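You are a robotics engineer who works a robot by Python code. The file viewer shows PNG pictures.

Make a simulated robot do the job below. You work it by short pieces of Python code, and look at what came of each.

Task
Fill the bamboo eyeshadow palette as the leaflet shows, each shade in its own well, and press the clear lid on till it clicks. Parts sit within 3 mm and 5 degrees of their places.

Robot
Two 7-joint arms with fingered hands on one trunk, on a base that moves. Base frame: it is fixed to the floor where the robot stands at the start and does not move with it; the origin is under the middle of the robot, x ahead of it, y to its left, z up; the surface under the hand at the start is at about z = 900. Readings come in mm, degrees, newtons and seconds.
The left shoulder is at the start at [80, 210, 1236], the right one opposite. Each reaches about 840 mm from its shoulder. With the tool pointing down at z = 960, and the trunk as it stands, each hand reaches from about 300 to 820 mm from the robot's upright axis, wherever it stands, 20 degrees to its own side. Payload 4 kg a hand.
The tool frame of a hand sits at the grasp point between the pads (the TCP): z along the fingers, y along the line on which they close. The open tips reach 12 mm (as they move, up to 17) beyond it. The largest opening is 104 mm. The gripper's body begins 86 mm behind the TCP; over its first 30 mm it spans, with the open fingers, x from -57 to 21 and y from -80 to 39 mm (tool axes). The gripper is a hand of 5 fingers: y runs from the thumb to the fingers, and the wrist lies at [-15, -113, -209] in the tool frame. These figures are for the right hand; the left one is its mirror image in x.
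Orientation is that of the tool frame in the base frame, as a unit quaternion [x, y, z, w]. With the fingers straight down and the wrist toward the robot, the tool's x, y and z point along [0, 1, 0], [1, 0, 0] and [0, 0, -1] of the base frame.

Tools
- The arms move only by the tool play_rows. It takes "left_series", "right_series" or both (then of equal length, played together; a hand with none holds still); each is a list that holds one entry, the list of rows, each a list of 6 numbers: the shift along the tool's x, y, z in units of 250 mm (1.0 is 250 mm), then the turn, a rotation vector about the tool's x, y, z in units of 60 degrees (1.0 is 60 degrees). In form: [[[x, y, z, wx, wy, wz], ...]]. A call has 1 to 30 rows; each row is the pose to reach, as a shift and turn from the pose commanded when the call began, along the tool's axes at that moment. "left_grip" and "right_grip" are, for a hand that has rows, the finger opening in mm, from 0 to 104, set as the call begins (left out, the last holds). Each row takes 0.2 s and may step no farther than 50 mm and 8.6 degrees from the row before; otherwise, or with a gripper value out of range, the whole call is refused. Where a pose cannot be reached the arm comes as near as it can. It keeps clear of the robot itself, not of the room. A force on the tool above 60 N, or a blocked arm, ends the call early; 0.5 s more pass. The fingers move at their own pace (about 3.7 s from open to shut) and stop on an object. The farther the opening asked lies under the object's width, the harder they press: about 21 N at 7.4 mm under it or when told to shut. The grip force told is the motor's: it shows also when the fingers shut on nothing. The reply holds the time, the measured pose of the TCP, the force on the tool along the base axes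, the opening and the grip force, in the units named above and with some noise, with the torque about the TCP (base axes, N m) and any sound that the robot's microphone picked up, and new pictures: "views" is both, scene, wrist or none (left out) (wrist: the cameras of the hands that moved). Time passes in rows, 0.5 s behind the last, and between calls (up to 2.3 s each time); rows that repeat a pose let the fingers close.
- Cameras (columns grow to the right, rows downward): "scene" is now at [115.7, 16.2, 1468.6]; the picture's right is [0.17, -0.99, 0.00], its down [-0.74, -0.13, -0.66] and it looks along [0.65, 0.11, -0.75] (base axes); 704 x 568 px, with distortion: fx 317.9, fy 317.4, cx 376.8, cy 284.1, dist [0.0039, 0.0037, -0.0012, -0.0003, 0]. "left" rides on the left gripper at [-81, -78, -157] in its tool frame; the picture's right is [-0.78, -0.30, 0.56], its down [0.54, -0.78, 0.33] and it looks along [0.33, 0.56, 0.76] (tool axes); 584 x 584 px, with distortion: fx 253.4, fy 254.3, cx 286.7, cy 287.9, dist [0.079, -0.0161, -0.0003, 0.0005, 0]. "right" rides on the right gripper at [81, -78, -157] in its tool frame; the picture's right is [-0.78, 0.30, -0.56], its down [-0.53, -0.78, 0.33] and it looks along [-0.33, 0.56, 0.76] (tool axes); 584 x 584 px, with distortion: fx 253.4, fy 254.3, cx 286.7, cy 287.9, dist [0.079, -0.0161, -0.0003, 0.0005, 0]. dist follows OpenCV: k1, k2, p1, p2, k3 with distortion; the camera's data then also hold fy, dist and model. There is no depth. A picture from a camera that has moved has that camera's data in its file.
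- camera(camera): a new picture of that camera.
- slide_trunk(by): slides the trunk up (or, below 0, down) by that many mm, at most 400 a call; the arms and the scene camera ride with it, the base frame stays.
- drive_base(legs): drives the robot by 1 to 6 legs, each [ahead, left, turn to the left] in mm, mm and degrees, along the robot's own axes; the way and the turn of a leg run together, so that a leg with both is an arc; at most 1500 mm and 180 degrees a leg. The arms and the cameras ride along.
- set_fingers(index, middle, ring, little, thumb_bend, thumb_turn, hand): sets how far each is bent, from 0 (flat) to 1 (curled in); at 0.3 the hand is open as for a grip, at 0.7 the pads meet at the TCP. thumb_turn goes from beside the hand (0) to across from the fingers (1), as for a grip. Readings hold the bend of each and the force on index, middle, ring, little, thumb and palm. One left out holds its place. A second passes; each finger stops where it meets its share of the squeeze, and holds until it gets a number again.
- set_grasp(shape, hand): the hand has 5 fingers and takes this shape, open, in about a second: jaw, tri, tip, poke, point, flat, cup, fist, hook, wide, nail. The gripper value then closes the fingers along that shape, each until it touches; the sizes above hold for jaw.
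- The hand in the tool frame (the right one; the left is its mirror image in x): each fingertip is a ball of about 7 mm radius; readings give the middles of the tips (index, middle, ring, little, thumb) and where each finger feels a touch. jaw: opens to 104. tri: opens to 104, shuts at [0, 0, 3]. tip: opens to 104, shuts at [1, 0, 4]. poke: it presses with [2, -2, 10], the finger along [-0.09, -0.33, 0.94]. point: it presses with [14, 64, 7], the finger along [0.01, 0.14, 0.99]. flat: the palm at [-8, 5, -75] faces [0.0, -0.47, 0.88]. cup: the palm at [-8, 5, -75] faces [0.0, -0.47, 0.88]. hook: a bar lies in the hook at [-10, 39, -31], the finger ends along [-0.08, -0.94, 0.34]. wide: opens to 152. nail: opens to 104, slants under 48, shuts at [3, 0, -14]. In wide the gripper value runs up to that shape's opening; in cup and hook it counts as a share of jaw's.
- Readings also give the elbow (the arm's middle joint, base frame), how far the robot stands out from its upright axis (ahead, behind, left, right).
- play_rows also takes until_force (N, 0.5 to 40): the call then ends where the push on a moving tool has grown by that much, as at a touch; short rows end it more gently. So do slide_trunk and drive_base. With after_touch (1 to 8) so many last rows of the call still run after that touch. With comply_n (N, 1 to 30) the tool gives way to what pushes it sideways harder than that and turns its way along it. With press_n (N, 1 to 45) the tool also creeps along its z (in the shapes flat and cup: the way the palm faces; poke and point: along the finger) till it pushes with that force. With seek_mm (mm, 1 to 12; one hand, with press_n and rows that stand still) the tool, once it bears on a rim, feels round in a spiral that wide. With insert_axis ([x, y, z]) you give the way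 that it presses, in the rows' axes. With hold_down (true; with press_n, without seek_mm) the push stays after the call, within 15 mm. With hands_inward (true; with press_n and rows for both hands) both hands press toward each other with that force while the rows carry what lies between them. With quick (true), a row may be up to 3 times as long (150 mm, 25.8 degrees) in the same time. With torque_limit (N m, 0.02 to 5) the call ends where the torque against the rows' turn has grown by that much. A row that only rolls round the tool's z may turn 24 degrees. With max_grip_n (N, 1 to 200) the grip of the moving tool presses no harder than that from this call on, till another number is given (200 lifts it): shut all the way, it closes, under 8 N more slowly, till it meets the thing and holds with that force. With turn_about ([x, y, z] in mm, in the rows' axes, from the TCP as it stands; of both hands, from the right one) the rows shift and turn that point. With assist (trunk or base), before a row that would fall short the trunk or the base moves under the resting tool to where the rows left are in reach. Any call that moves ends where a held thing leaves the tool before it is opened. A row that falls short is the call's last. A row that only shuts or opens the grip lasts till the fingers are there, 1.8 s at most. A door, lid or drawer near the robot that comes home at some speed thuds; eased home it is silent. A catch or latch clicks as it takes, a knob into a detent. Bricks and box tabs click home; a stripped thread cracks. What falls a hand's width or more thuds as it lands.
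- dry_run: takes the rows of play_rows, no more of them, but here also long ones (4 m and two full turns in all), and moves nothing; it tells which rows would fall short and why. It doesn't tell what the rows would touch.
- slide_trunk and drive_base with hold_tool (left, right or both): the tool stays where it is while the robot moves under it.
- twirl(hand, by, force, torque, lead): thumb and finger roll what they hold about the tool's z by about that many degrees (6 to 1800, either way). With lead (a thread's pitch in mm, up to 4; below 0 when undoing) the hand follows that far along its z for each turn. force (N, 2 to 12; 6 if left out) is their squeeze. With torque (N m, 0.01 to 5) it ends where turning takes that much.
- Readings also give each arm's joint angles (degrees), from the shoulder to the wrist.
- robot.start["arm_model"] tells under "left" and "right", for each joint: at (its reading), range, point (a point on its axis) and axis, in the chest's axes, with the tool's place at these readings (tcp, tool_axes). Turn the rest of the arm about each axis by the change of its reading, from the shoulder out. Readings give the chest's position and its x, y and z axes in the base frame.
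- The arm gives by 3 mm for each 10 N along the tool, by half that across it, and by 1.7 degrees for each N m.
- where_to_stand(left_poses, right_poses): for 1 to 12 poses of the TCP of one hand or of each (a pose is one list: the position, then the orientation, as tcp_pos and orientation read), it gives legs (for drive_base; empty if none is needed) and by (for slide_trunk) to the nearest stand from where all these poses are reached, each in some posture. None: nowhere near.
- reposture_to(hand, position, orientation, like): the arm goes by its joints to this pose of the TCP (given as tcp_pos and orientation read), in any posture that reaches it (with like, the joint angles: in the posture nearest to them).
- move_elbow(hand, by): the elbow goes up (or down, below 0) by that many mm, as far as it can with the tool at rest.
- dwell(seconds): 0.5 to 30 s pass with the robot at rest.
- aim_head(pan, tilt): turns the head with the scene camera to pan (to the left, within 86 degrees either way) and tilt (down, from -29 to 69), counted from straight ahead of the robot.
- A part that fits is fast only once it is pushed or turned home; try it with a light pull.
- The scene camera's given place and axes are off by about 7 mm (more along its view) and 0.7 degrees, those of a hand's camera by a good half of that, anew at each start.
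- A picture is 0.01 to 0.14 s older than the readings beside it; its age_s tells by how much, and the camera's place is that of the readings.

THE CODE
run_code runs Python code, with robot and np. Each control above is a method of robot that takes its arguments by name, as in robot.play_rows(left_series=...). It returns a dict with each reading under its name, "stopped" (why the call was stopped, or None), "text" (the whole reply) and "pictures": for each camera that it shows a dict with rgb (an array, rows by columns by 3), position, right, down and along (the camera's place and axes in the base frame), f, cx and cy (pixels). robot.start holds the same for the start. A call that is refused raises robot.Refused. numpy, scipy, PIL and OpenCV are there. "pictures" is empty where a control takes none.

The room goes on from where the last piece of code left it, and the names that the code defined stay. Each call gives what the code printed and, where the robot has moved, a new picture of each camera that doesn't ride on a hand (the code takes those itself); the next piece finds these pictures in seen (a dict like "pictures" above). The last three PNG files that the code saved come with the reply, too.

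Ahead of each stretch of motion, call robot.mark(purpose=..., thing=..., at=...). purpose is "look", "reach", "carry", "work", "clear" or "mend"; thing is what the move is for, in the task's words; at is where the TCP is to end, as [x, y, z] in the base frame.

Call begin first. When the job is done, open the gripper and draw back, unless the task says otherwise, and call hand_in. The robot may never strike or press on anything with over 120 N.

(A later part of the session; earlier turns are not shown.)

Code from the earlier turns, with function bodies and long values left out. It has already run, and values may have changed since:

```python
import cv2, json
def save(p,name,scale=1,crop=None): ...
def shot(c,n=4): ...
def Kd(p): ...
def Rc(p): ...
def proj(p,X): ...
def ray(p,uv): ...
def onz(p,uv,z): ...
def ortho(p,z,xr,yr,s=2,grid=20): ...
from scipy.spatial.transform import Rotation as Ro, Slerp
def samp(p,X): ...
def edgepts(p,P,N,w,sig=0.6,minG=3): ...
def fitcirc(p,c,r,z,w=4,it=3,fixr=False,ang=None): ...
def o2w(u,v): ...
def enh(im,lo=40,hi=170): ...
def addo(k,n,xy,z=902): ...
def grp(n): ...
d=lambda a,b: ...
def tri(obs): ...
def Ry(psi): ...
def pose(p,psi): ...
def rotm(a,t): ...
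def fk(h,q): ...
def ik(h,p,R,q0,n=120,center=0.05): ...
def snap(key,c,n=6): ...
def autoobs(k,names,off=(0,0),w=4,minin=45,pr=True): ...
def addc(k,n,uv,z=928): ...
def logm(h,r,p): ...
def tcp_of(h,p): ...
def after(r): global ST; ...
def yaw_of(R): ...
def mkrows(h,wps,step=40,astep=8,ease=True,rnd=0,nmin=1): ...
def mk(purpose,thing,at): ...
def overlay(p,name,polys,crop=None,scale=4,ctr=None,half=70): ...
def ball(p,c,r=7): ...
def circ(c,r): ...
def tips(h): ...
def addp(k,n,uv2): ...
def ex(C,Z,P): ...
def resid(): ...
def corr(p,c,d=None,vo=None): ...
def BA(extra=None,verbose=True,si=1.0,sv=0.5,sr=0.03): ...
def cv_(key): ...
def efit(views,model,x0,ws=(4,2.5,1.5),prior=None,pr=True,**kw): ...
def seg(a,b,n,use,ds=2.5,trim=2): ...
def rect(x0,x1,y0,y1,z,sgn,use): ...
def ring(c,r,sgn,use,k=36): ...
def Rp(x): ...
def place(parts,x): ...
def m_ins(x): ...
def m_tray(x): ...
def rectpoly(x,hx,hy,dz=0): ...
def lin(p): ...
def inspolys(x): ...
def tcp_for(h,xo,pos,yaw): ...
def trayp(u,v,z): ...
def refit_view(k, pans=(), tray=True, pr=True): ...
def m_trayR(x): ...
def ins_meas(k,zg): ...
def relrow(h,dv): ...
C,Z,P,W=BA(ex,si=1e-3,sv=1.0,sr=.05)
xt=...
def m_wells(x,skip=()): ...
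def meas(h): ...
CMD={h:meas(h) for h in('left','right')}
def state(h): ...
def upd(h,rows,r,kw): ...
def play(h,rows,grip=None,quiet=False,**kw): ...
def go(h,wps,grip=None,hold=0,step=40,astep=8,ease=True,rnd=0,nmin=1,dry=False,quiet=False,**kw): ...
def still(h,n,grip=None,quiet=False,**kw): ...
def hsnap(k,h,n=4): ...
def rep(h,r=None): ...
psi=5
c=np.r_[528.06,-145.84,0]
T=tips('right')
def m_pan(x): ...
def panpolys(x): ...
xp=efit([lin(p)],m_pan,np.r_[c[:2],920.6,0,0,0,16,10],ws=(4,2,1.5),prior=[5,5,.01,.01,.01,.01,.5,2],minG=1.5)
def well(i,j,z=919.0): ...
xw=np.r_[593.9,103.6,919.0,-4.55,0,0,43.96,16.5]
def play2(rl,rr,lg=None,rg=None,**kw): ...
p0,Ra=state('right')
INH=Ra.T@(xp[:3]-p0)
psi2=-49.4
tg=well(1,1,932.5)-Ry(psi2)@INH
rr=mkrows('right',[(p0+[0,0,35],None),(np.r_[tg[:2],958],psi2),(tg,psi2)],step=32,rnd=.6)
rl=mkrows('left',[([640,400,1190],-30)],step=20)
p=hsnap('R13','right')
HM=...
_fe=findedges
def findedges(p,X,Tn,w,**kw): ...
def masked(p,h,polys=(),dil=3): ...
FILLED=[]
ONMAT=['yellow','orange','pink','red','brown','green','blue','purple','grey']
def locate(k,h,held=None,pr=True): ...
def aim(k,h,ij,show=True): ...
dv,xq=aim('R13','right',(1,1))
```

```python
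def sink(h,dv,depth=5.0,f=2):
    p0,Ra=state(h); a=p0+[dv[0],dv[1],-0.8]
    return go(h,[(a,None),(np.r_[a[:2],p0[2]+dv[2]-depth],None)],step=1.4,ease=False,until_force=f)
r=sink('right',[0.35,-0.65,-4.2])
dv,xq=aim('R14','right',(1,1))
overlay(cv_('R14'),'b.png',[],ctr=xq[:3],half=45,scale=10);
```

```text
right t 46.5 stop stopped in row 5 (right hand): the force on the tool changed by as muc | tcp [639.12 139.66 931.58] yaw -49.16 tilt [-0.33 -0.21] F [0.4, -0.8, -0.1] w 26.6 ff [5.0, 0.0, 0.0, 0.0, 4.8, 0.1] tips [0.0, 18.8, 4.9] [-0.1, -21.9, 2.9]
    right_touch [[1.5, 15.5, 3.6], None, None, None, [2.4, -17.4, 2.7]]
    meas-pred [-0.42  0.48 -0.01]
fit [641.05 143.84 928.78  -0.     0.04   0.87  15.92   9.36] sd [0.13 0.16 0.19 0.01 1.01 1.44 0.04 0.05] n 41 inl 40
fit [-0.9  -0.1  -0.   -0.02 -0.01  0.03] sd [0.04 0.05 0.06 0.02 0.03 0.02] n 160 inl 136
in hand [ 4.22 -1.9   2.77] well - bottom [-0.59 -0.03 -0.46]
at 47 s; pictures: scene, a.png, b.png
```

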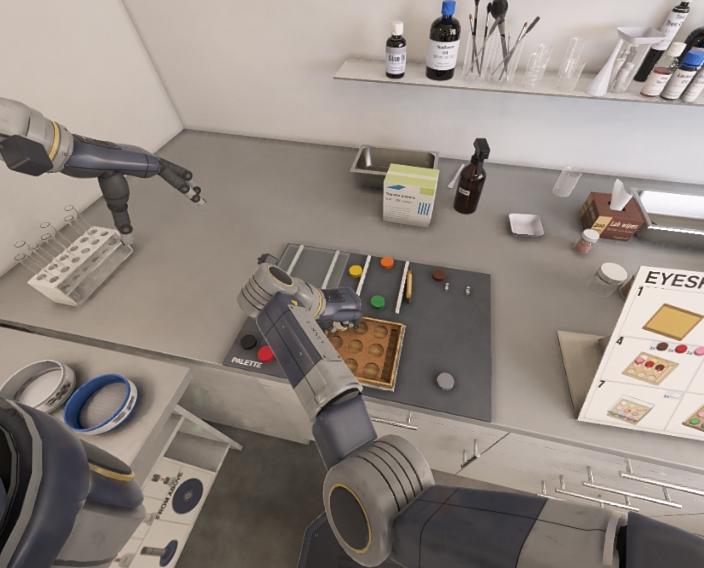

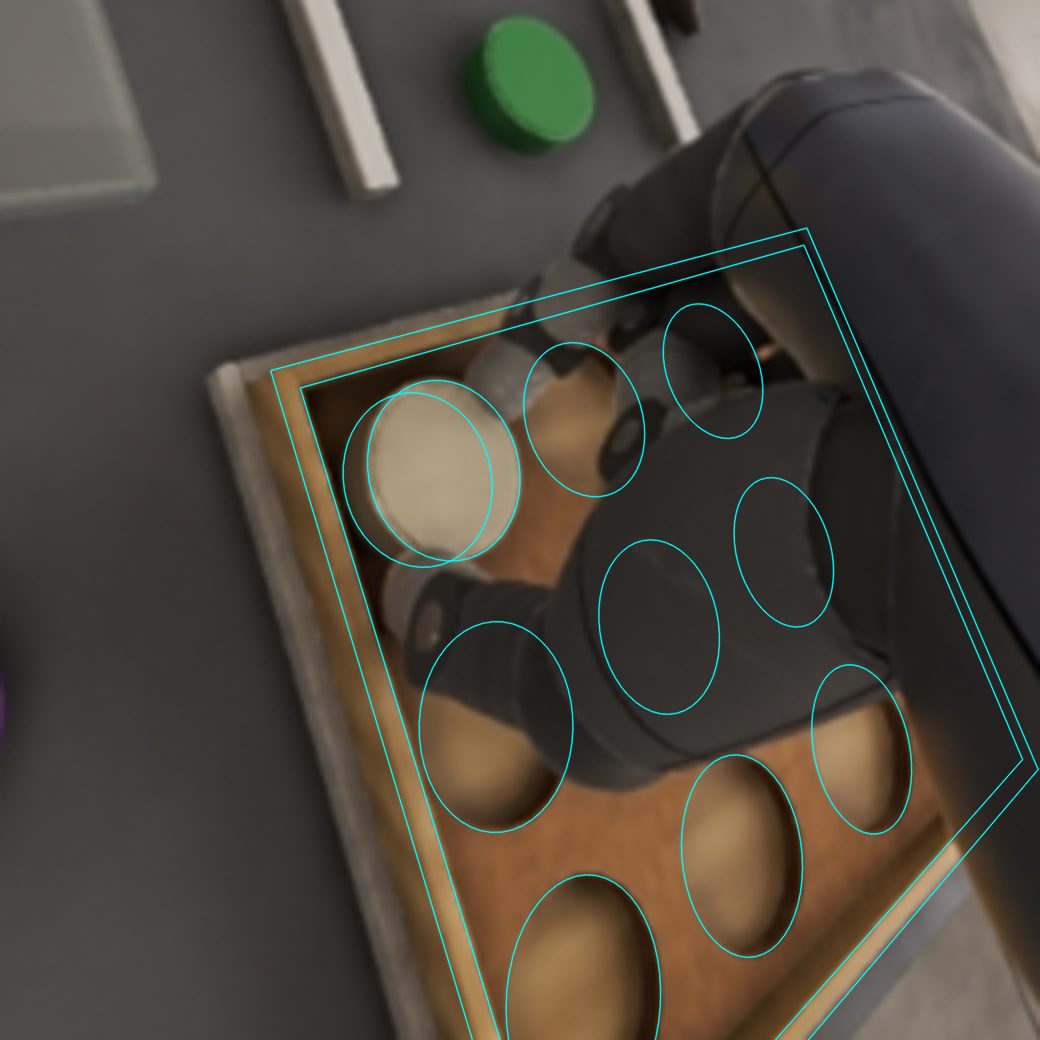

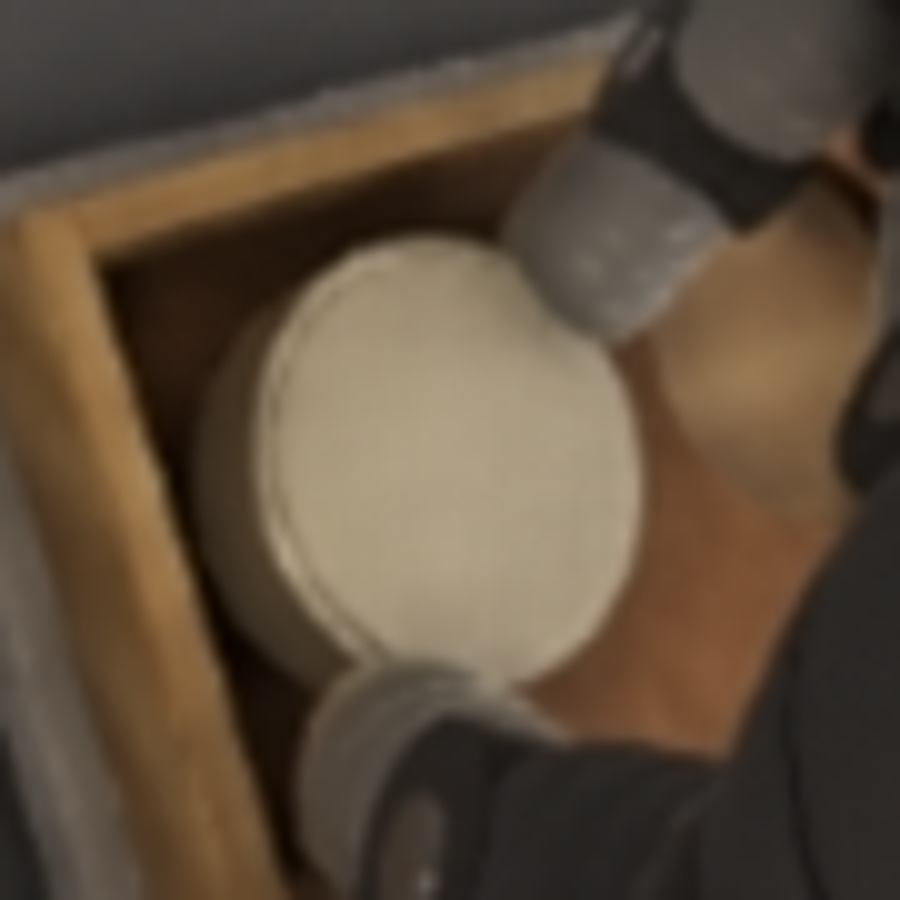

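```python
def sink(h,dv,depth=5.0,f=2,dz0=None):
    p0,Ra=state(h); a=p0+[dv[0],dv[1],(-0.8 if dv[2]<-2 else 0) if dz0 is None else dz0]
    return go(h,[(a,None),(np.r_[a[:2],p0[2]+dv[2]-depth],None)],step=1.4 if dv[2]<-2 else .8,ease=False,until_force=f)
r=sink('right',[-0.7,-0.05,-0.3])
dv,xq=aim('R15','right',(1,1))
overlay(cv_('R15'),'a.png',[],ctr=xq[:3],half=45,scale=8);
```

```text
right t 48.0 stop stopped in row 4 (right hand): the force on the tool changed by as muc | tcp [639.14 139.83 931.56] yaw -49.13 tilt [-0.33 -0.27] F [0.0, 1.3, 0.2] w 25.6 ff [4.4, 0.1, 0.1, 0.0, 4.5, 0.0] tips [0.0, 18.8, 4.9] [-1.4, -24.1, 3.4]
    right_touch [[0.7, 14.5, 4.3], None, None, None, [1.4, -17.5, 4.6]]
    meas-pred [ 0.08  0.58 -0.07]
fit [640.73 144.15 928.74   0.    -0.52   0.92  15.91   9.36] sd [0.15 0.23 0.19 0.01 1.32 1.58 0.04 0.05] n 38 inl 33
fit [-0.12 -0.8   0.1   0.01 -0.02  0.  ] sd [0.04 0.05 0.06 0.02 0.03 0.02] n 153 inl 135
in hand [ 4.05 -2.22  2.79] well - bottom [ 0.5  -0.92 -0.31]
at 48 s; pictures: scene, a.png
```

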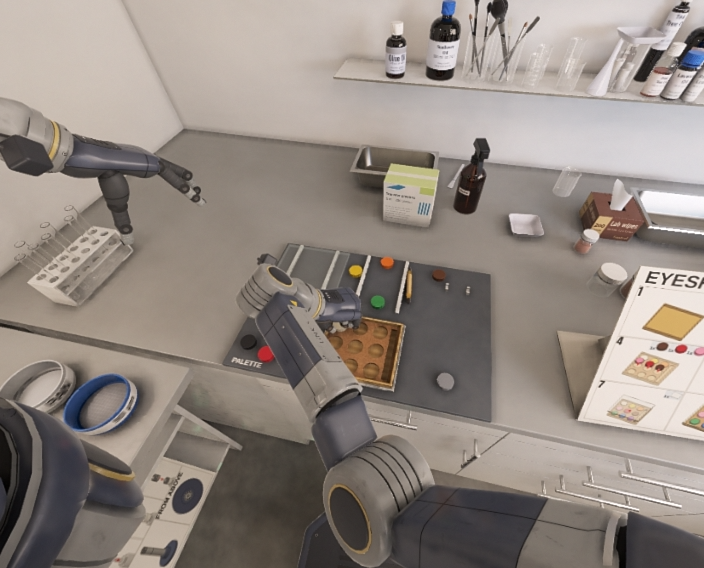

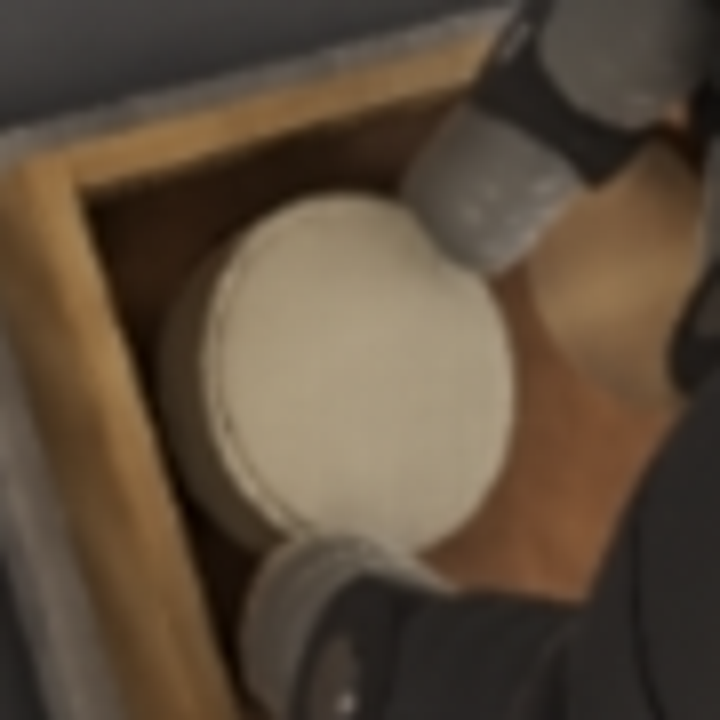

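```python
mk("work","cream shade",state('right')[0]-[0,0,4])
r=still('right',3,press_n=2.5,seek_mm=2.5,max_grip_n=7)
print(r['stopped']); print(r['text'][-600:])
dv,xq=aim('R16','right',(1,1))
overlay(cv_('R16'),'a.png',[],ctr=xq[:3],half=45,scale=8);
```

```text
right t 65.0 stop  | tcp [638.2  139.49 933.1 ] yaw -49.16 tilt [-0.38  0.18] F [-0.4, 0.2, -0.3] w 25.1 ff [5.8, 0.0, 0.1, 0.0, 6.0, 0.0] tips [0.7, 19.3, 4.0] [0.4, -22.1, 2.5]
    right_mean force [-0.15, -0.02, 1.2]
    right_touch [[2.1, 14.9, 4.1], None, None, None, [2.5, -15.8, 3.1]]
    meas-pred [-3.13 -1.15  0.  ]
None
7.1, -6.2, -70.2], [0.4, -22.1, 2.5]]
right_touch: [[2.1, 14.9, 4.1], -, -, -, [2.5, -15.8, 3.1]]
right_joint angles: [-70.3, 53.5, 39.1, 46.3, -67.0, -93.2, 90.5]
right_elbow: [326.4, 13.5, 1114.7]
right joints allow a turn about the tool's z of: [30.0, -200.0]
the right tool went since the first touch: [-2.3, -2.8, 1.6]
trunk travel left (down, up): [-681.0, 159.0]
robot x, y, heading: [179.2, -0.5, 0.4]
stands out: [542.0, 270.0, 548.0, 295.0]
chest position: [181.2, 3.3, 1305.5]
chest axes: [[1.0, 0.0001, -0.0021], [-0.0001, 1.0, -0.0022], [0.0021, 0.0022, 1.0]]
head pan, tilt: [7.9, 52.1]
fit [641.64 144.53 930.35  -0.     0.93   1.07  15.94   9.36] sd [0.13 0.14 0.19 0.01 0.99 1.34 0.04 0.05] n 49 inl 48
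fit [ 2.15  2.03  0.07 -0.03 -0.02 -0.  ] sd [0.04 0.04 0.06 0.02 0.03 0.02] n 158 inl 134
in hand [ 5.91 -1.55  2.74] well - bottom [ 1.91  1.26 -1.94]
at 65 s; pictures: scene, a.png
```

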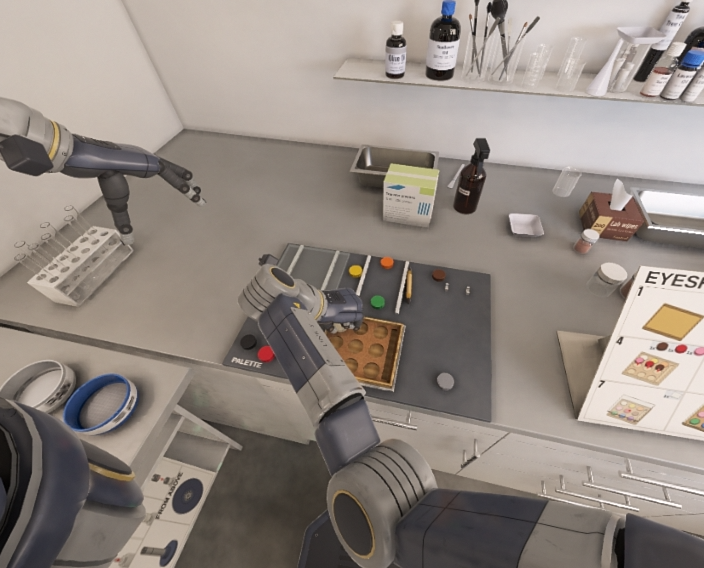

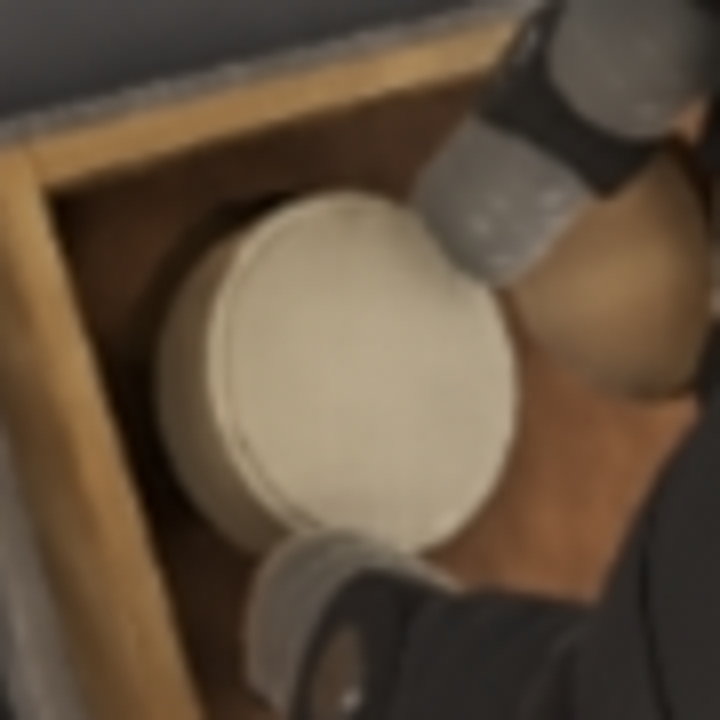

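```python
def tiltin(h,x,wpos,dirv,th=7,back=2.5,over=1.1,depth=3.6,f=5,first=3,**kw):
    p0,Ra=state(h); b0=x[:3]+Rp(x)@[0,0,-10]; dirv=np.r_[dirv[:2],0]/np.linalg.norm(dirv[:2]); ax=np.cross([0,0,1],dirv)
    def row(s,z,t):
        D=Ro.from_rotvec(ax*np.radians(t)).as_matrix()@Rp(x).T; b=wpos+dirv*s+[0,0,z]
        p=b+D@(p0-b0); return np.r_[Ra.T@(p-p0)/250,np.degrees(Ro.from_matrix(Ra.T@D@Ra).as_rotvec())/60]
    r1=row(-back,1.0,th)
    rows=[r1*(i+1)/first for i in range(first)]+[row(-back*.7,0.3,th),row(-0.3,0.1,th),row(over,0,th),row(over,-0.8,th),row(over*.8,-1.7,th*.75),row(over*.5,-2.7,th*.4),row(0.2,-depth,0)]
    return play(h,[list(map(float,q)) for q in rows],until_force=f,**kw)
p0,Ra=state('right'); INH=Ra.T@(xq[:3]-p0)
wpos=xq[:3]+Rp(xq)@[0,0,-xq[7]]+dv
x_=xq.copy(); x_[4:6]*=0.5
mk("carry","cream shade",p0+[2,1,-5])
r=tiltin('right',x_,wpos,Ra[:,0],first=2)
dv,xq=aim('R17','right',(1,1))
overlay(cv_('R17'),'a.png',[],ctr=xq[:3],half=45,scale=8);
```

```text
right t 67.2 stop  | tcp [639.82 140.95 929.15] yaw -49.15 tilt [ 0.16 -0.09] F [1.3, -0.2, 4.1] w 25.4 ff [11.0, 0.1, 0.0, 0.1, 6.6, 0.0] tips [0.7, 19.3, 4.0] [-0.6, -20.8, 3.1]
    right_touch [[2.7, 16.9, 7.2], None, None, None, [2.4, -16.1, 2.6]]
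    meas-pred [-0.82 -0.33  3.14]
fit [643.14 145.4  926.41   0.     0.93   0.65  15.94   9.36] sd [0.12 0.18 0.19 0.01 1.15 1.39 0.04 0.05] n 39 inl 39
fit [ 0.49  1.01 -2.25 -0.03 -0.03 -0.03] sd [0.05 0.04 0.06 0.02 0.03 0.02] n 155 inl 131
in hand [ 5.42 -1.21  2.74] well - bottom [-1.31 -0.64 -0.3 ]
at 67 s; pictures: scene, a.png
```

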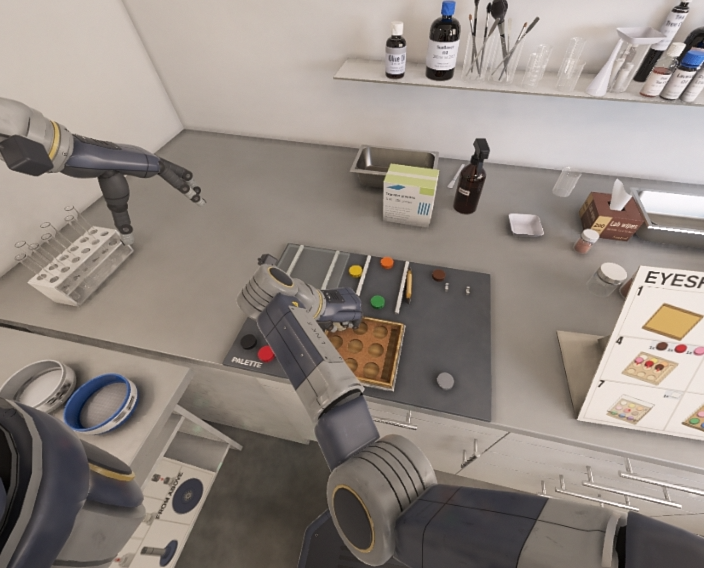

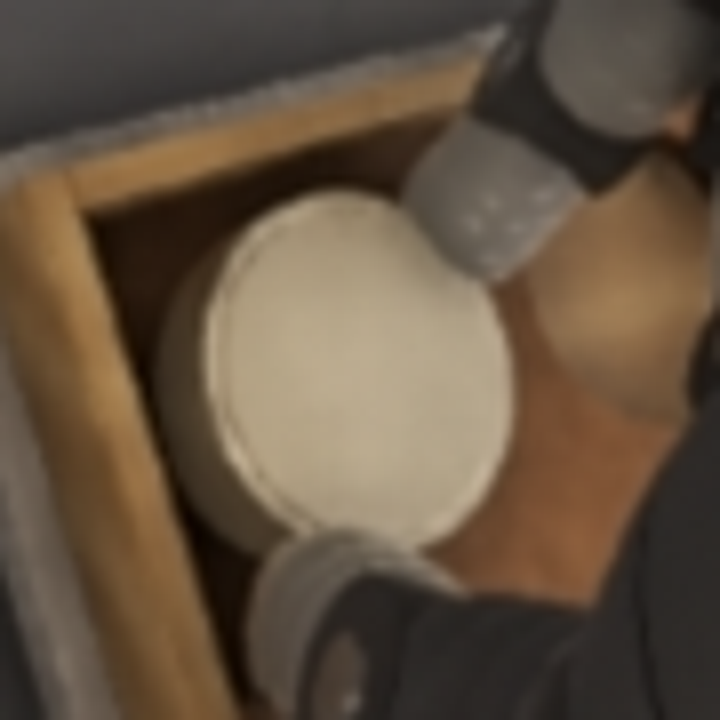

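```python
def locate2(k,h,held=None,pr=True):
    Tm,xl=locate(k,h,held,pr)
    q=masked(cv_(k),h,([np.concatenate(panpolys(held))] if held is not None else [])+[Tm(np.r_[circ(well(*ij),16.3),circ(well(*ij,z=925),16.3)]) for ij in FILLED],5)
    x0=np.r_[Tm(xw[:3]),xw[3]+xl[3],xl[4:6],xw[6:]]
    x=efit([q],lambda x:m_wells(x,FILLED),x0,ws=(2,1.5,1.2),prior=[.5,.5,.1,.15,.01,.01,.01,.05],minG=.7,pr=pr)
    print('insert vs model',x[:4]-x0[:4])
    return (lambda i,j:x[:3]+Rp(x)@np.array([i*43.96,j*43.96,0])),Tm
wf,Tm=locate2('R17','right',xq)
b=xq[:3]+[0,0,-10]; print(wf(1,1)-b)
wf16,_=locate2('R16','right',np.r_[641.64,144.53,930.35,0,0,0,16,10])
q=dict(cv_('R16')); q['rgb']=enh(q['rgb'],0,120)
overlay(q,'a.png',[circ(wf16(1,1),16.5)],ctr=wf16(1,1),half=45,scale=8);
```

```text
fit [ 0.49  1.01 -2.25 -0.03 -0.03 -0.03] sd [0.05 0.04 0.06 0.02 0.03 0.02] n 155 inl 131
fit [594.96 104.54 916.76  -4.55  -0.03  -0.03  43.96  16.51] sd [0.09 0.1  0.09 0.07 0.01 0.01 0.01 0.04] n 49 inl 43
insert vs model [ 0.57 -0.07  0.01  0.03]
[-0.87 -0.53  0.35]
fit [ 2.16  2.    0.07 -0.02 -0.02 -0.  ] sd [0.04 0.04 0.06 0.02 0.03 0.02] n 155 inl 131
fit [596.57 104.74 919.11  -4.52  -0.02  -0.    43.96  16.49] sd [0.08 0.09 0.09 0.07 0.01 0.01 0.01 0.04] n 57 inl 47
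insert vs model [ 0.52 -0.86  0.04  0.05]
at 67 s; pictures: a.png
```

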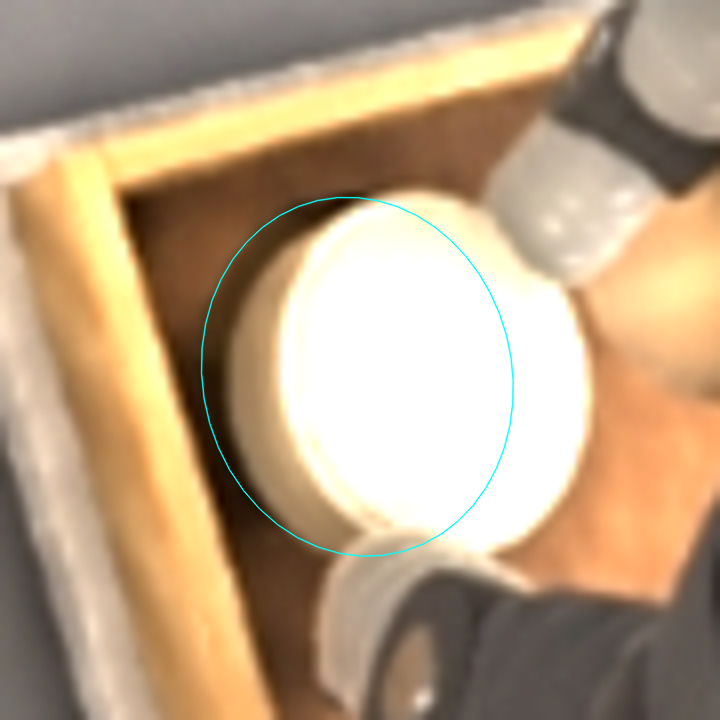

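```python
def tiltin(h,x,wpos,dirv,th=8,back=2.0,over=1.0,depth=1.2,f=4,first=3,**kw):
    p0,Ra=state(h); b0=x[:3]+Rp(x)@[0,0,-10]; dirv=np.r_[dirv[:2],0]/np.linalg.norm(dirv[:2]); ax=np.cross([0,0,1],dirv)
    def row(s,z,t):
        D=Ro.from_rotvec(ax*np.radians(t)).as_matrix()@Rp(x).T; b=wpos+dirv*s+[0,0,z]
        p=b+D@(p0-b0); return np.r_[Ra.T@(p-p0)/250,np.degrees(Ro.from_matrix(Ra.T@D@Ra).as_rotvec())/60]
    if first: 
        r1=row(-back,1.2,th); rows=[r1*(i+1)/first for i in range(first)]
    else: rows=[row(0,0.6,0),row(-back,0.8,th*.5)]
    rows+=[row(-back*.8,0.2,th),row(-0.2,-0.1,th),row(over,-0.3,th),row(over,-depth,th)]
    return play(h,[list(map(float,q)) for q in rows],**(dict(until_force=f) if f else {}),**kw)
p0,Ra=state('right'); w_=wf(1,1)+[0,0,2.25]; x_=xq.copy(); x_[4:6]=0; x_[2]-=0.95
CMD['right']=(p0-[0,0,0.95],Ra)
r=tiltin('right',x_,w_,Ra[:,0],first=0,back=1.0,f=None)
p=hsnap('R18','right'); p0,Ra=state('right'); INH=np.array([5.5,-1.3,2.74])
def panpose(h):
    p0,Ra=state(h); n=-Ra@NIH; return np.r_[p0+Ra@INH,0,np.degrees(-n[1]),np.degrees(n[0]),xp[6:]]
NIH=np.array([0,0,1.])
xq=efit([masked(p,'right')],m_pan,panpose('right'),ws=(4,2,1.5),prior=[3,3,.2,.01,3,3,.05,.05],minG=1)
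wf,Tm=locate2('R18','right',xq); print(wf(1,1)-(xq[:3]+Rp(xq)@[0,0,-10]))
q=dict(p); q['rgb']=enh(q['rgb'],0,190)
overlay(q,'a.png',[circ(wf(1,1),16.5)],ctr=xq[:3],half=45,scale=8);
```

```text
right t 68.7 stop  | tcp [640.65 142.07 931.22] yaw -49.08 tilt [-6.05 -5.25] F [-0.6, -0.8, 1.1] w 25.4 ff [7.3, 0.0, 0.0, 0.0, 6.4, 0.0] tips [0.7, 19.3, 4.0] [-0.6, -20.8, 3.1]
    right_touch [[2.1, 14.4, 5.2], None, None, None, [2.3, -16.3, 2.8]]
    meas-pred [-1.44 -0.66  0.13]
fit [643.65 146.06 927.72   0.    -4.41   7.8   15.93   9.36] sd [0.15 0.19 0.19 0.01 1.05 1.54 0.04 0.05] n 41 inl 36
fit [ 1.1   1.03 -0.61  0.05 -0.01 -0.  ] sd [0.05 0.05 0.05 0.02 0.03 0.02] n 153 inl 131
fit [594.67 104.2  918.4   -4.38  -0.01  -0.    43.96  16.48] sd [0.12 0.13 0.09 0.09 0.01 0.01 0.01 0.04] n 46 inl 38
insert vs model [-0.33 -0.43  0.    0.11]
[-0.43 -0.62  0.55]
at 69 s; pictures: scene, a.png
```

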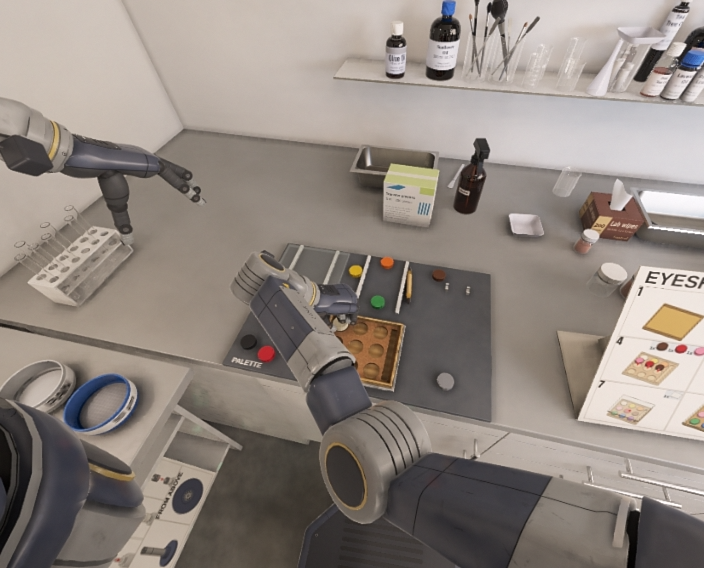

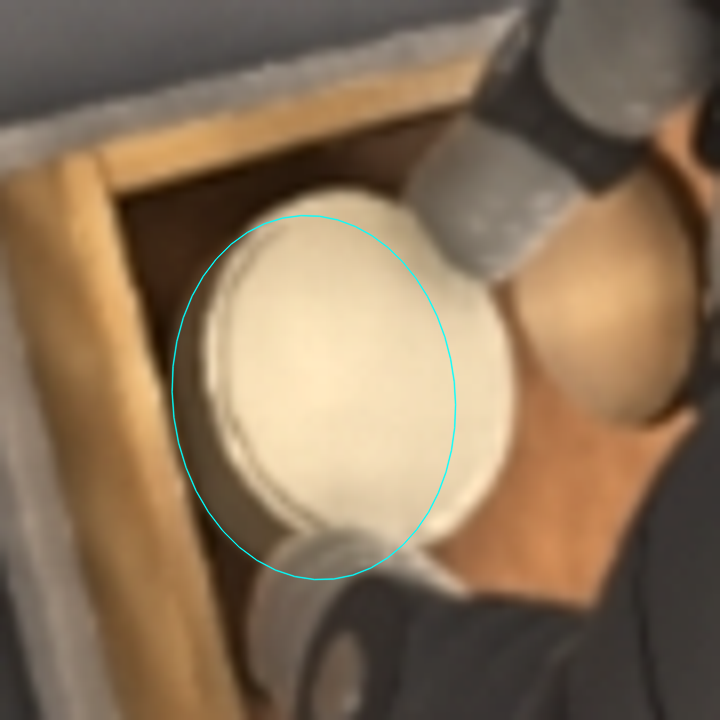

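```python
p0,Ra=state('right')
mk("clear","cream shade",p0+[25,0,35])
rows=[[0.]*6]*2+[relrow('right',[0,0,2])]+mkrows('right',[(p0+[0,0,20],None),(p0+[25,0,35],-35)],step=25,rnd=.4)
r=play('right',rows,grip=34)
p=hsnap('R19','right')
def check(k,h,ij,name='a.png'):
    p=cv_(k); wf,Tm=locate2(k,h,None,pr=False); x0=np.r_[wf(*ij)+[0,0,5.6],0,0,0,15.95,5.6]
    x=efit([masked(p,h)],lambda x:place([ring([0,0,0],x[6],1,0,60)],x),x0,ws=(3,2,1.5),prior=[.4,.4,2,.01,5,5,.2,.05],minG=1,pr=False)
    print('pan vs seat',x[:3]-x0[:3],'tilt',x[4:6],'r',x[6])
    q=dict(p); q['rgb']=enh(q['rgb'],0,200); overlay(q,name,[circ(x0[:3],15.95)],ctr=x0[:3],half=50,scale=7)
FILLED.append((1,1)); check('R19','right',(1,1))
```

```text
right t 71.3 stop  | tcp [665.09 142.35 965.88] yaw -35.08 tilt [-0.09  0.04] F [0.0, 1.8, 0.3] w 33.8 ff [0.0, 0.1, 0.0, 0.1, 0.0, 0.1] tips [-0.1, 24.2, 4.8] [-0.2, -24.5, 2.8]
    meas-pred [-1.89  0.94 -1.13]
insert vs model [-0.24 -0.33  0.02  0.12]
pan vs seat [ 0.1   0.17 -0.69] tilt [ 0.55 -0.25] r 16.153108227695036
at 71 s; pictures: scene, a.png
```

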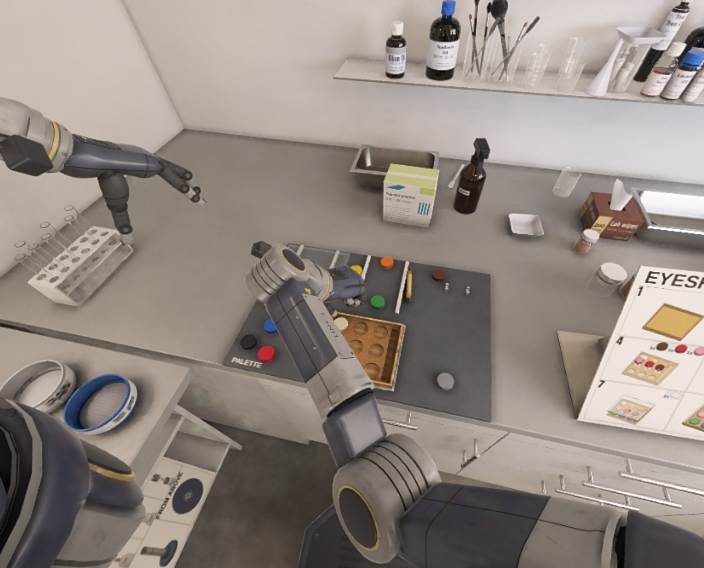

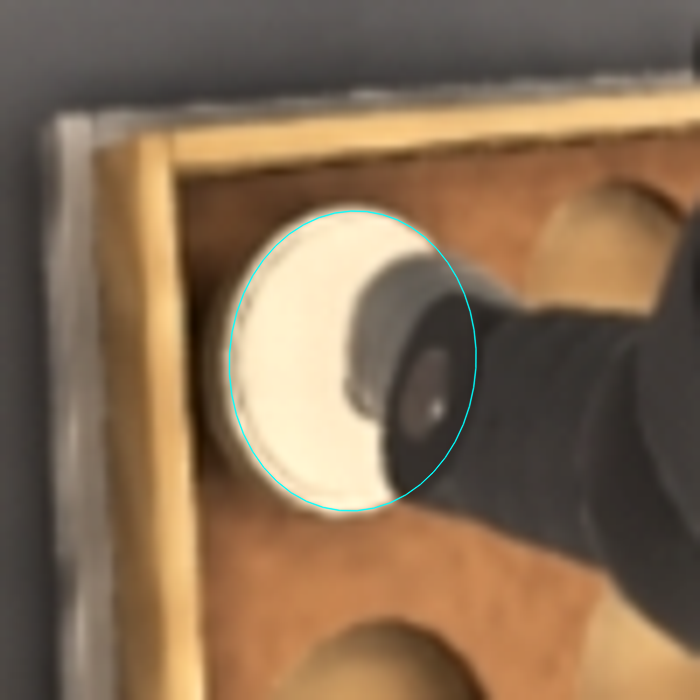

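```python
xw[:4]+=[-0.25,-0.35,0,0.11]
SG={'right':1,'left':-1}
def hoverpt(h,name,psi,off): 
    t=P[name]+Ry(psi)@np.array([-off*SG[h],0.9,0]); t[2]=939; return t
def pick(h,name,psi,off=2.0,zg=924.6):
    global xp,INH,NIH
    p=hsnap('pk',h); ONMAT.remove(name)
    x=efit([masked(p,h)],m_pan,np.r_[P[name][:2],920.6,0,0,0,15.95,9.6],ws=(5,3,2,1.5),prior=[5,5,.01,.01,.01,.01,.3,.3],minG=.5,pr=False)
    print(name,'seen',x[:2],'vs',P[name][:2],'r,h',x[6:]); assert np.linalg.norm(x[:2]-P[name][:2])<4.5
    t=x[:3]+Ry(psi)@np.array([-off*SG[h],0.9,0]); t[2]=zg
    go(h,[(t,psi)],step=7,quiet=True)
    r=still(h,3,grip=0,max_grip_n=5.5)
    p=hsnap('pk2',h)
    xp=efit([masked(p,h)],m_pan,x,ws=(4,2,1.5),prior=[5,5,.01,.01,.01,.01,.3,.5],minG=.5,pr=False)
    p0,Ra=state(h); INH=Ra.T@(xp[:3]-p0); NIH=Ra.T@[0,0,-1]; print('in hand',INH,xp[6:])
    overlay(p,'g.png',panpolys(xp),ctr=xp[:3],half=45,scale=6)
    assert 22<r[h+'_width']<31 and r[h+'_finger forces'][0]>2
def Rt(h,psi,th):
    dirv=Ry(psi)[:,0]*SG[h]; return Ro.from_rotvec(np.cross([0,0,1],dirv)*np.radians(th)).as_matrix()@Ry(psi),dirv
def carry(h,name,ij,psi,th=8,dry=False):
    p0,Ra=state(h); R,dirv=Rt(h,psi,th); t=well(*ij,z=919+6)-dirv*2-R@(INH+[0,0,10])
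    mk("carry",name+" shade",t+dirv*3-[0,0,7])
    return go(h,[(p0+[0,0,33],None),(np.r_[t[:2],960],R),(t,R)],step=32,rnd=.6,dry=dry)
def aim(h,ij,name='a.png'):
    global xq
    p=hsnap('am',h)
    xq=efit([masked(p,h)],m_pan,panpose(h),ws=(4,2,1.5),prior=[3,3,.2,.01,1.5,1.5,.05,.05],minG=.5,pr=False)
    wf,Tm=locate2('am',h,xq,pr=False); w=wf(*ij); p0,Ra=state(h)
    print('view shift',Tm(xw[:3])-xw[:3],'in hand',Ra.T@(xq[:3]-p0),'tilt',xq[4:6],panpose(h)[4:6],'well-bottom',w-(xq[:3]+Rp(xq)@[0,0,-10]))
    q=dict(p); q['rgb']=enh(q['rgb'],0,200)
    overlay(q,name,panpolys(xq)+[circ(wf(i,j),16.5) for i in(-1,0,1) for j in(-1,0,1) if (i,j) not in FILLED]+[Tm(rectpoly(xt,70.1,80.1))],ctr=(xq[:3]*2+xw[:3])/3,half=110,scale=4)
    return w
def dryposes(h,wps):
    p0,Ra=state(h); rows=[list(map(float,np.r_[Ra.T@(np.array(p)-p0)/250,np.degrees(Ro.from_matrix(Ra.T@(Ry(o) if np.isscalar(o) else o)).as_rotvec())/60])) for p,o in wps]
    print(robot.dry_run(**{h+'_series':[rows]})['text'].split('fingertips')[0])
hp=hoverpt('right','yellow',5,2)
dryposes('right',[(hp,5),(hp-[0,0,15],5),(well(1,0,960),Rt('right',60.5,8)[0]),(well(1,0,930),Rt('right',60.5,8)[0]),(P['orange']+[0,0,30],30),(P['orange'],30),(well(1,-1,960),Rt('right',60.5,8)[0])])
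```

```text
every row is in reach
right
at 71 s; pictures: scene
```

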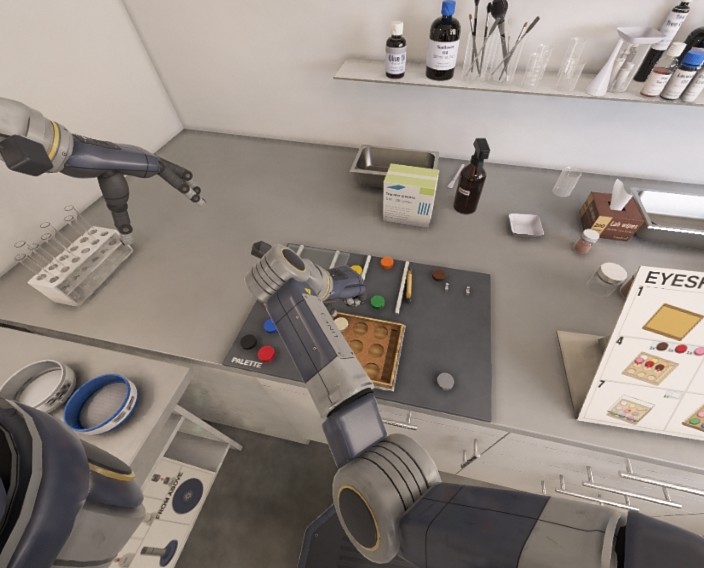

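```python
mk("reach","yellow shade",hp-[0,0,14.4])
r=go('right',[(hp+[0,0,20],5),(hp,5)],grip=41,step=32,rnd=.6); print(r['right_joint angles'],r['chest position'])
pick('right','yellow',5)
r=carry('right','yellow',(1,0),60.5); print(r['right_joint angles'],r['chest position'])
w=aim('right',(1,0))
```

```text
right t 73.3 stop  | tcp [801.16 137.81 939.21] yaw 5.06 tilt [0.1 0.1] F [-0.2, -1.3, 1.1] w 38.9 ff [0.0, 0.0, 0.0, 0.0, 0.1, 0.0] tips [-0.5, 26.9, 3.9] [0.4, -27.8, 3.0]
    meas-pred [-0.63  0.65  0.71]
[-48.1, 58.1, 35.9, 37.1, -45.8, -55.5, 27.3] [181.9, 3.1, 1305.2]
yellow seen [802.13 138.18] vs [800.28 139.53] r,h [15.93  9.52]
right t 76.9 stop  | tcp [802.75 136.34 925.19] yaw 5.07 tilt [0.13 0.15] F [-0.2, 0.5, 0.1] w 27.5 ff [5.3, 0.1, 0.1, 0.1, 5.3, 0.0] tips [0.6, 21.3, 3.7] [0.5, -20.7, 2.3]
    right_mean force [0.02, -0.05, 0.08]
    right_touch [[1.4, 15.8, 4.4], None, None, None, [1.2, -14.6, 3.0]]
    meas-pred [-0.76  0.07  0.72]
in hand [3.14 0.12 4.6 ] [16.02  9.55]
right t 79.5 stop  | tcp [639.52  97.59 939.48] yaw 60.54 tilt [ 6.99 -4.24] F [0.9, 0.3, -0.6] w 28.0 ff [5.4, 0.0, 0.1, 0.1, 5.2, 0.0] tips [0.3, 20.1, 4.2] [0.5, -20.7, 2.3]
    right_touch [[0.9, 15.6, 4.2], None, None, None, [1.1, -15.7, 2.6]]
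    meas-pred [-1.93 -2.12 -1.4 ]
[-62.7, 28.4, 38.9, 87.1, -0.9, -75.6, -41.5] [181.2, 2.5, 1305.8]
insert vs model [-0.01 -0.14  0.03  0.05]
view shift [2.62 0.23 0.26] in hand [2.86 0.05 4.63] tilt [-5.05 -8.32] [-4.44 -7.03] well-bottom [ 0.99  2.1  -5.32]
at 80 s; pictures: scene, g.png, a.png
```

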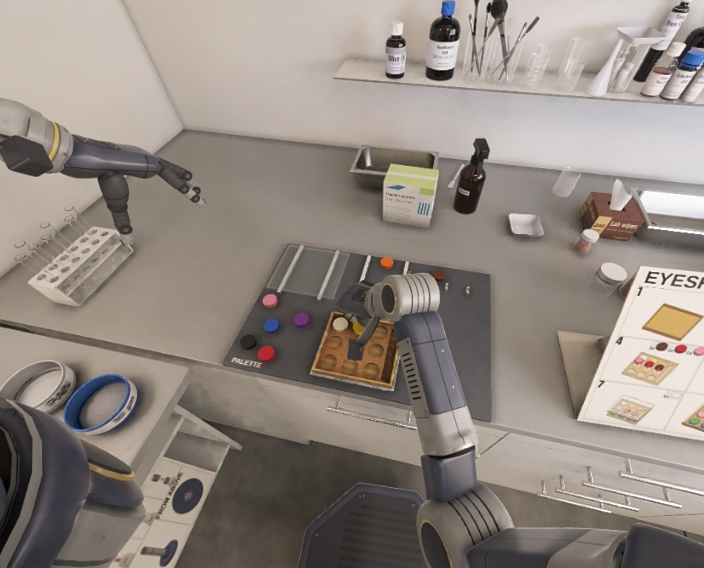

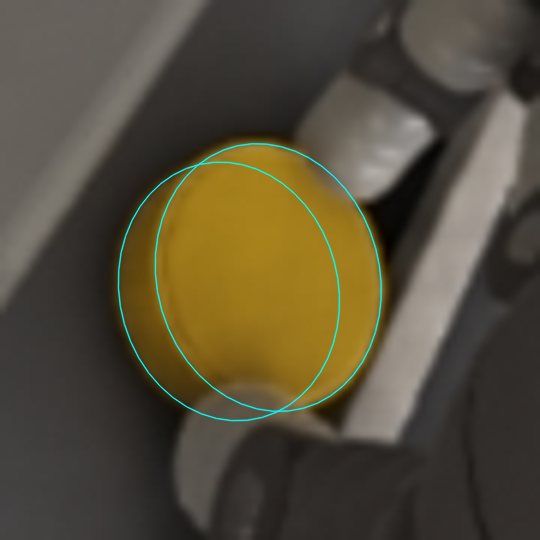

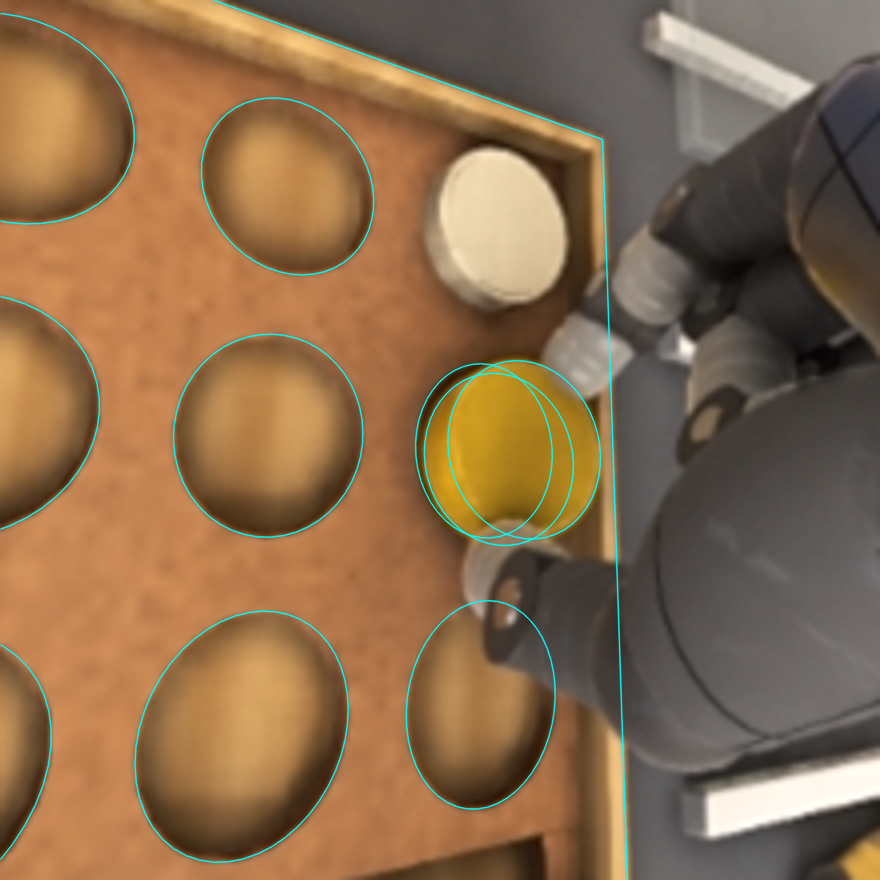

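```python
def seat(h,ij,w,depth=1.8):
    x_=xq.copy(); x_[4:6]=panpose(h)[4:6]; x_[:3]=xq[:3]+(Rp(xq)-Rp(x_))@[0,0,-5]
    r=tiltin(h,x_,w,state(h)[1][:,0]*SG[h],first=2,depth=depth,f=4)
    w=aim(h,ij,'b.png'); return r,w-(xq[:3]+Rp(xq)@[0,0,-10])
r,e=seat('right',(1,0),w)
```

```text
right t 81.1 stop  | tcp [639.76  99.73 933.03] yaw 60.54 tilt [ 6.78 -3.61] F [-0.1, -0.5, -1.1] w 28.0 ff [5.5, 0.0, 0.1, 0.0, 5.2, 0.0] tips [0.1, 21.0, 4.3] [0.5, -20.7, 2.3]
    right_touch [[-0.4, 15.8, 4.6], None, None, None, [0.4, -15.0, 3.1]]
    meas-pred [-0.02 -0.9   2.19]
insert vs model [-0.05 -0.12  0.02  0.01]
view shift [ 1.62 -0.46 -0.53] in hand [2.28 0.31 4.71] tilt [-4.07 -6.21] [-3.8  -6.83] well-bottom [-0.54 -0.85  0.37]
at 81 s; pictures: scene, b.png
```

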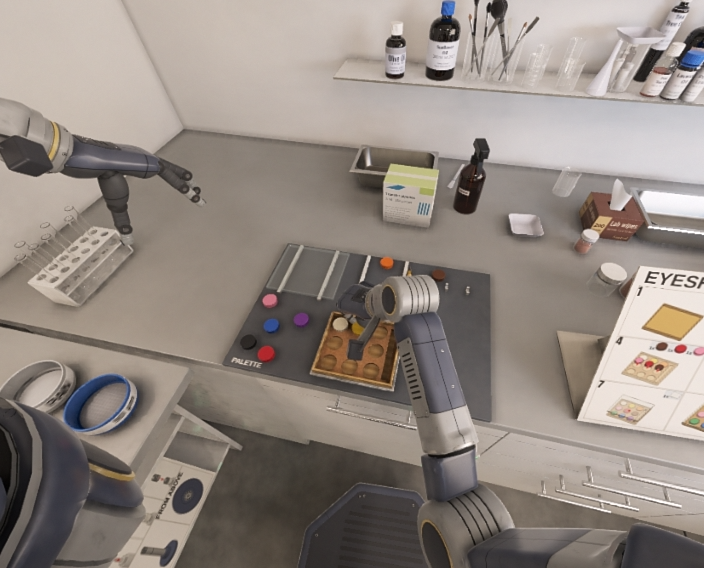

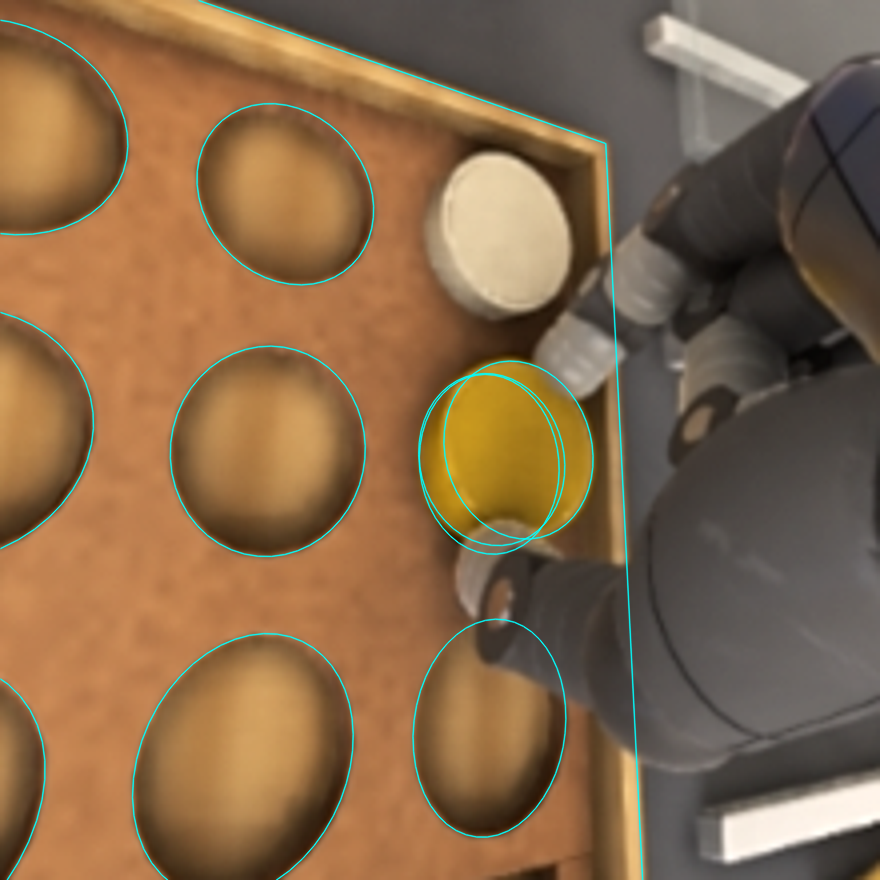

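```python
def nudge(h,ij,e,over=1.2,dz=1.3):
    dirv=state(h)[1][:,0]*SG[h]; dirv[2]=0; d_=np.r_[e[:2],0]+dirv*over
    r=play(h,[relrow(h,d_),relrow(h,d_-[0,0,dz])],until_force=4)
    w=aim(h,ij,'b.png'); e=w-(xq[:3]+Rp(xq)@[0,0,-10]); print('along,side,depth',-e@dirv,np.cross(dirv,-e)[2],e[2]); return r,e
r,e=nudge('right',(1,0),e)
```

```text
right t 81.9 stop  | tcp [638.22  99.45 931.87] yaw 60.54 tilt [ 6.66 -3.54] F [1.1, 0.4, 0.6] w 28.1 ff [5.6, 0.1, 0.0, 0.0, 5.0, 0.0] tips [0.1, 21.0, 4.3] [0.5, -20.7, 2.3]
    right_touch [[0.5, 16.0, 3.8], None, None, None, [1.2, -15.2, 3.6]]
    meas-pred [ 0.13 -0.03  0.49]
insert vs model [-0.1  -0.12  0.05  0.03]
view shift [ 0.44  0.22 -0.68] in hand [1.82 0.98 4.8 ] tilt [-4.56 -5.25] [-3.73 -6.71] well-bottom [-0.79 -0.18  1.42]
along,side,depth -0.59780683576485 -0.5383473699488022 1.4217593540951157
at 82 s; pictures: scene, b.png
```

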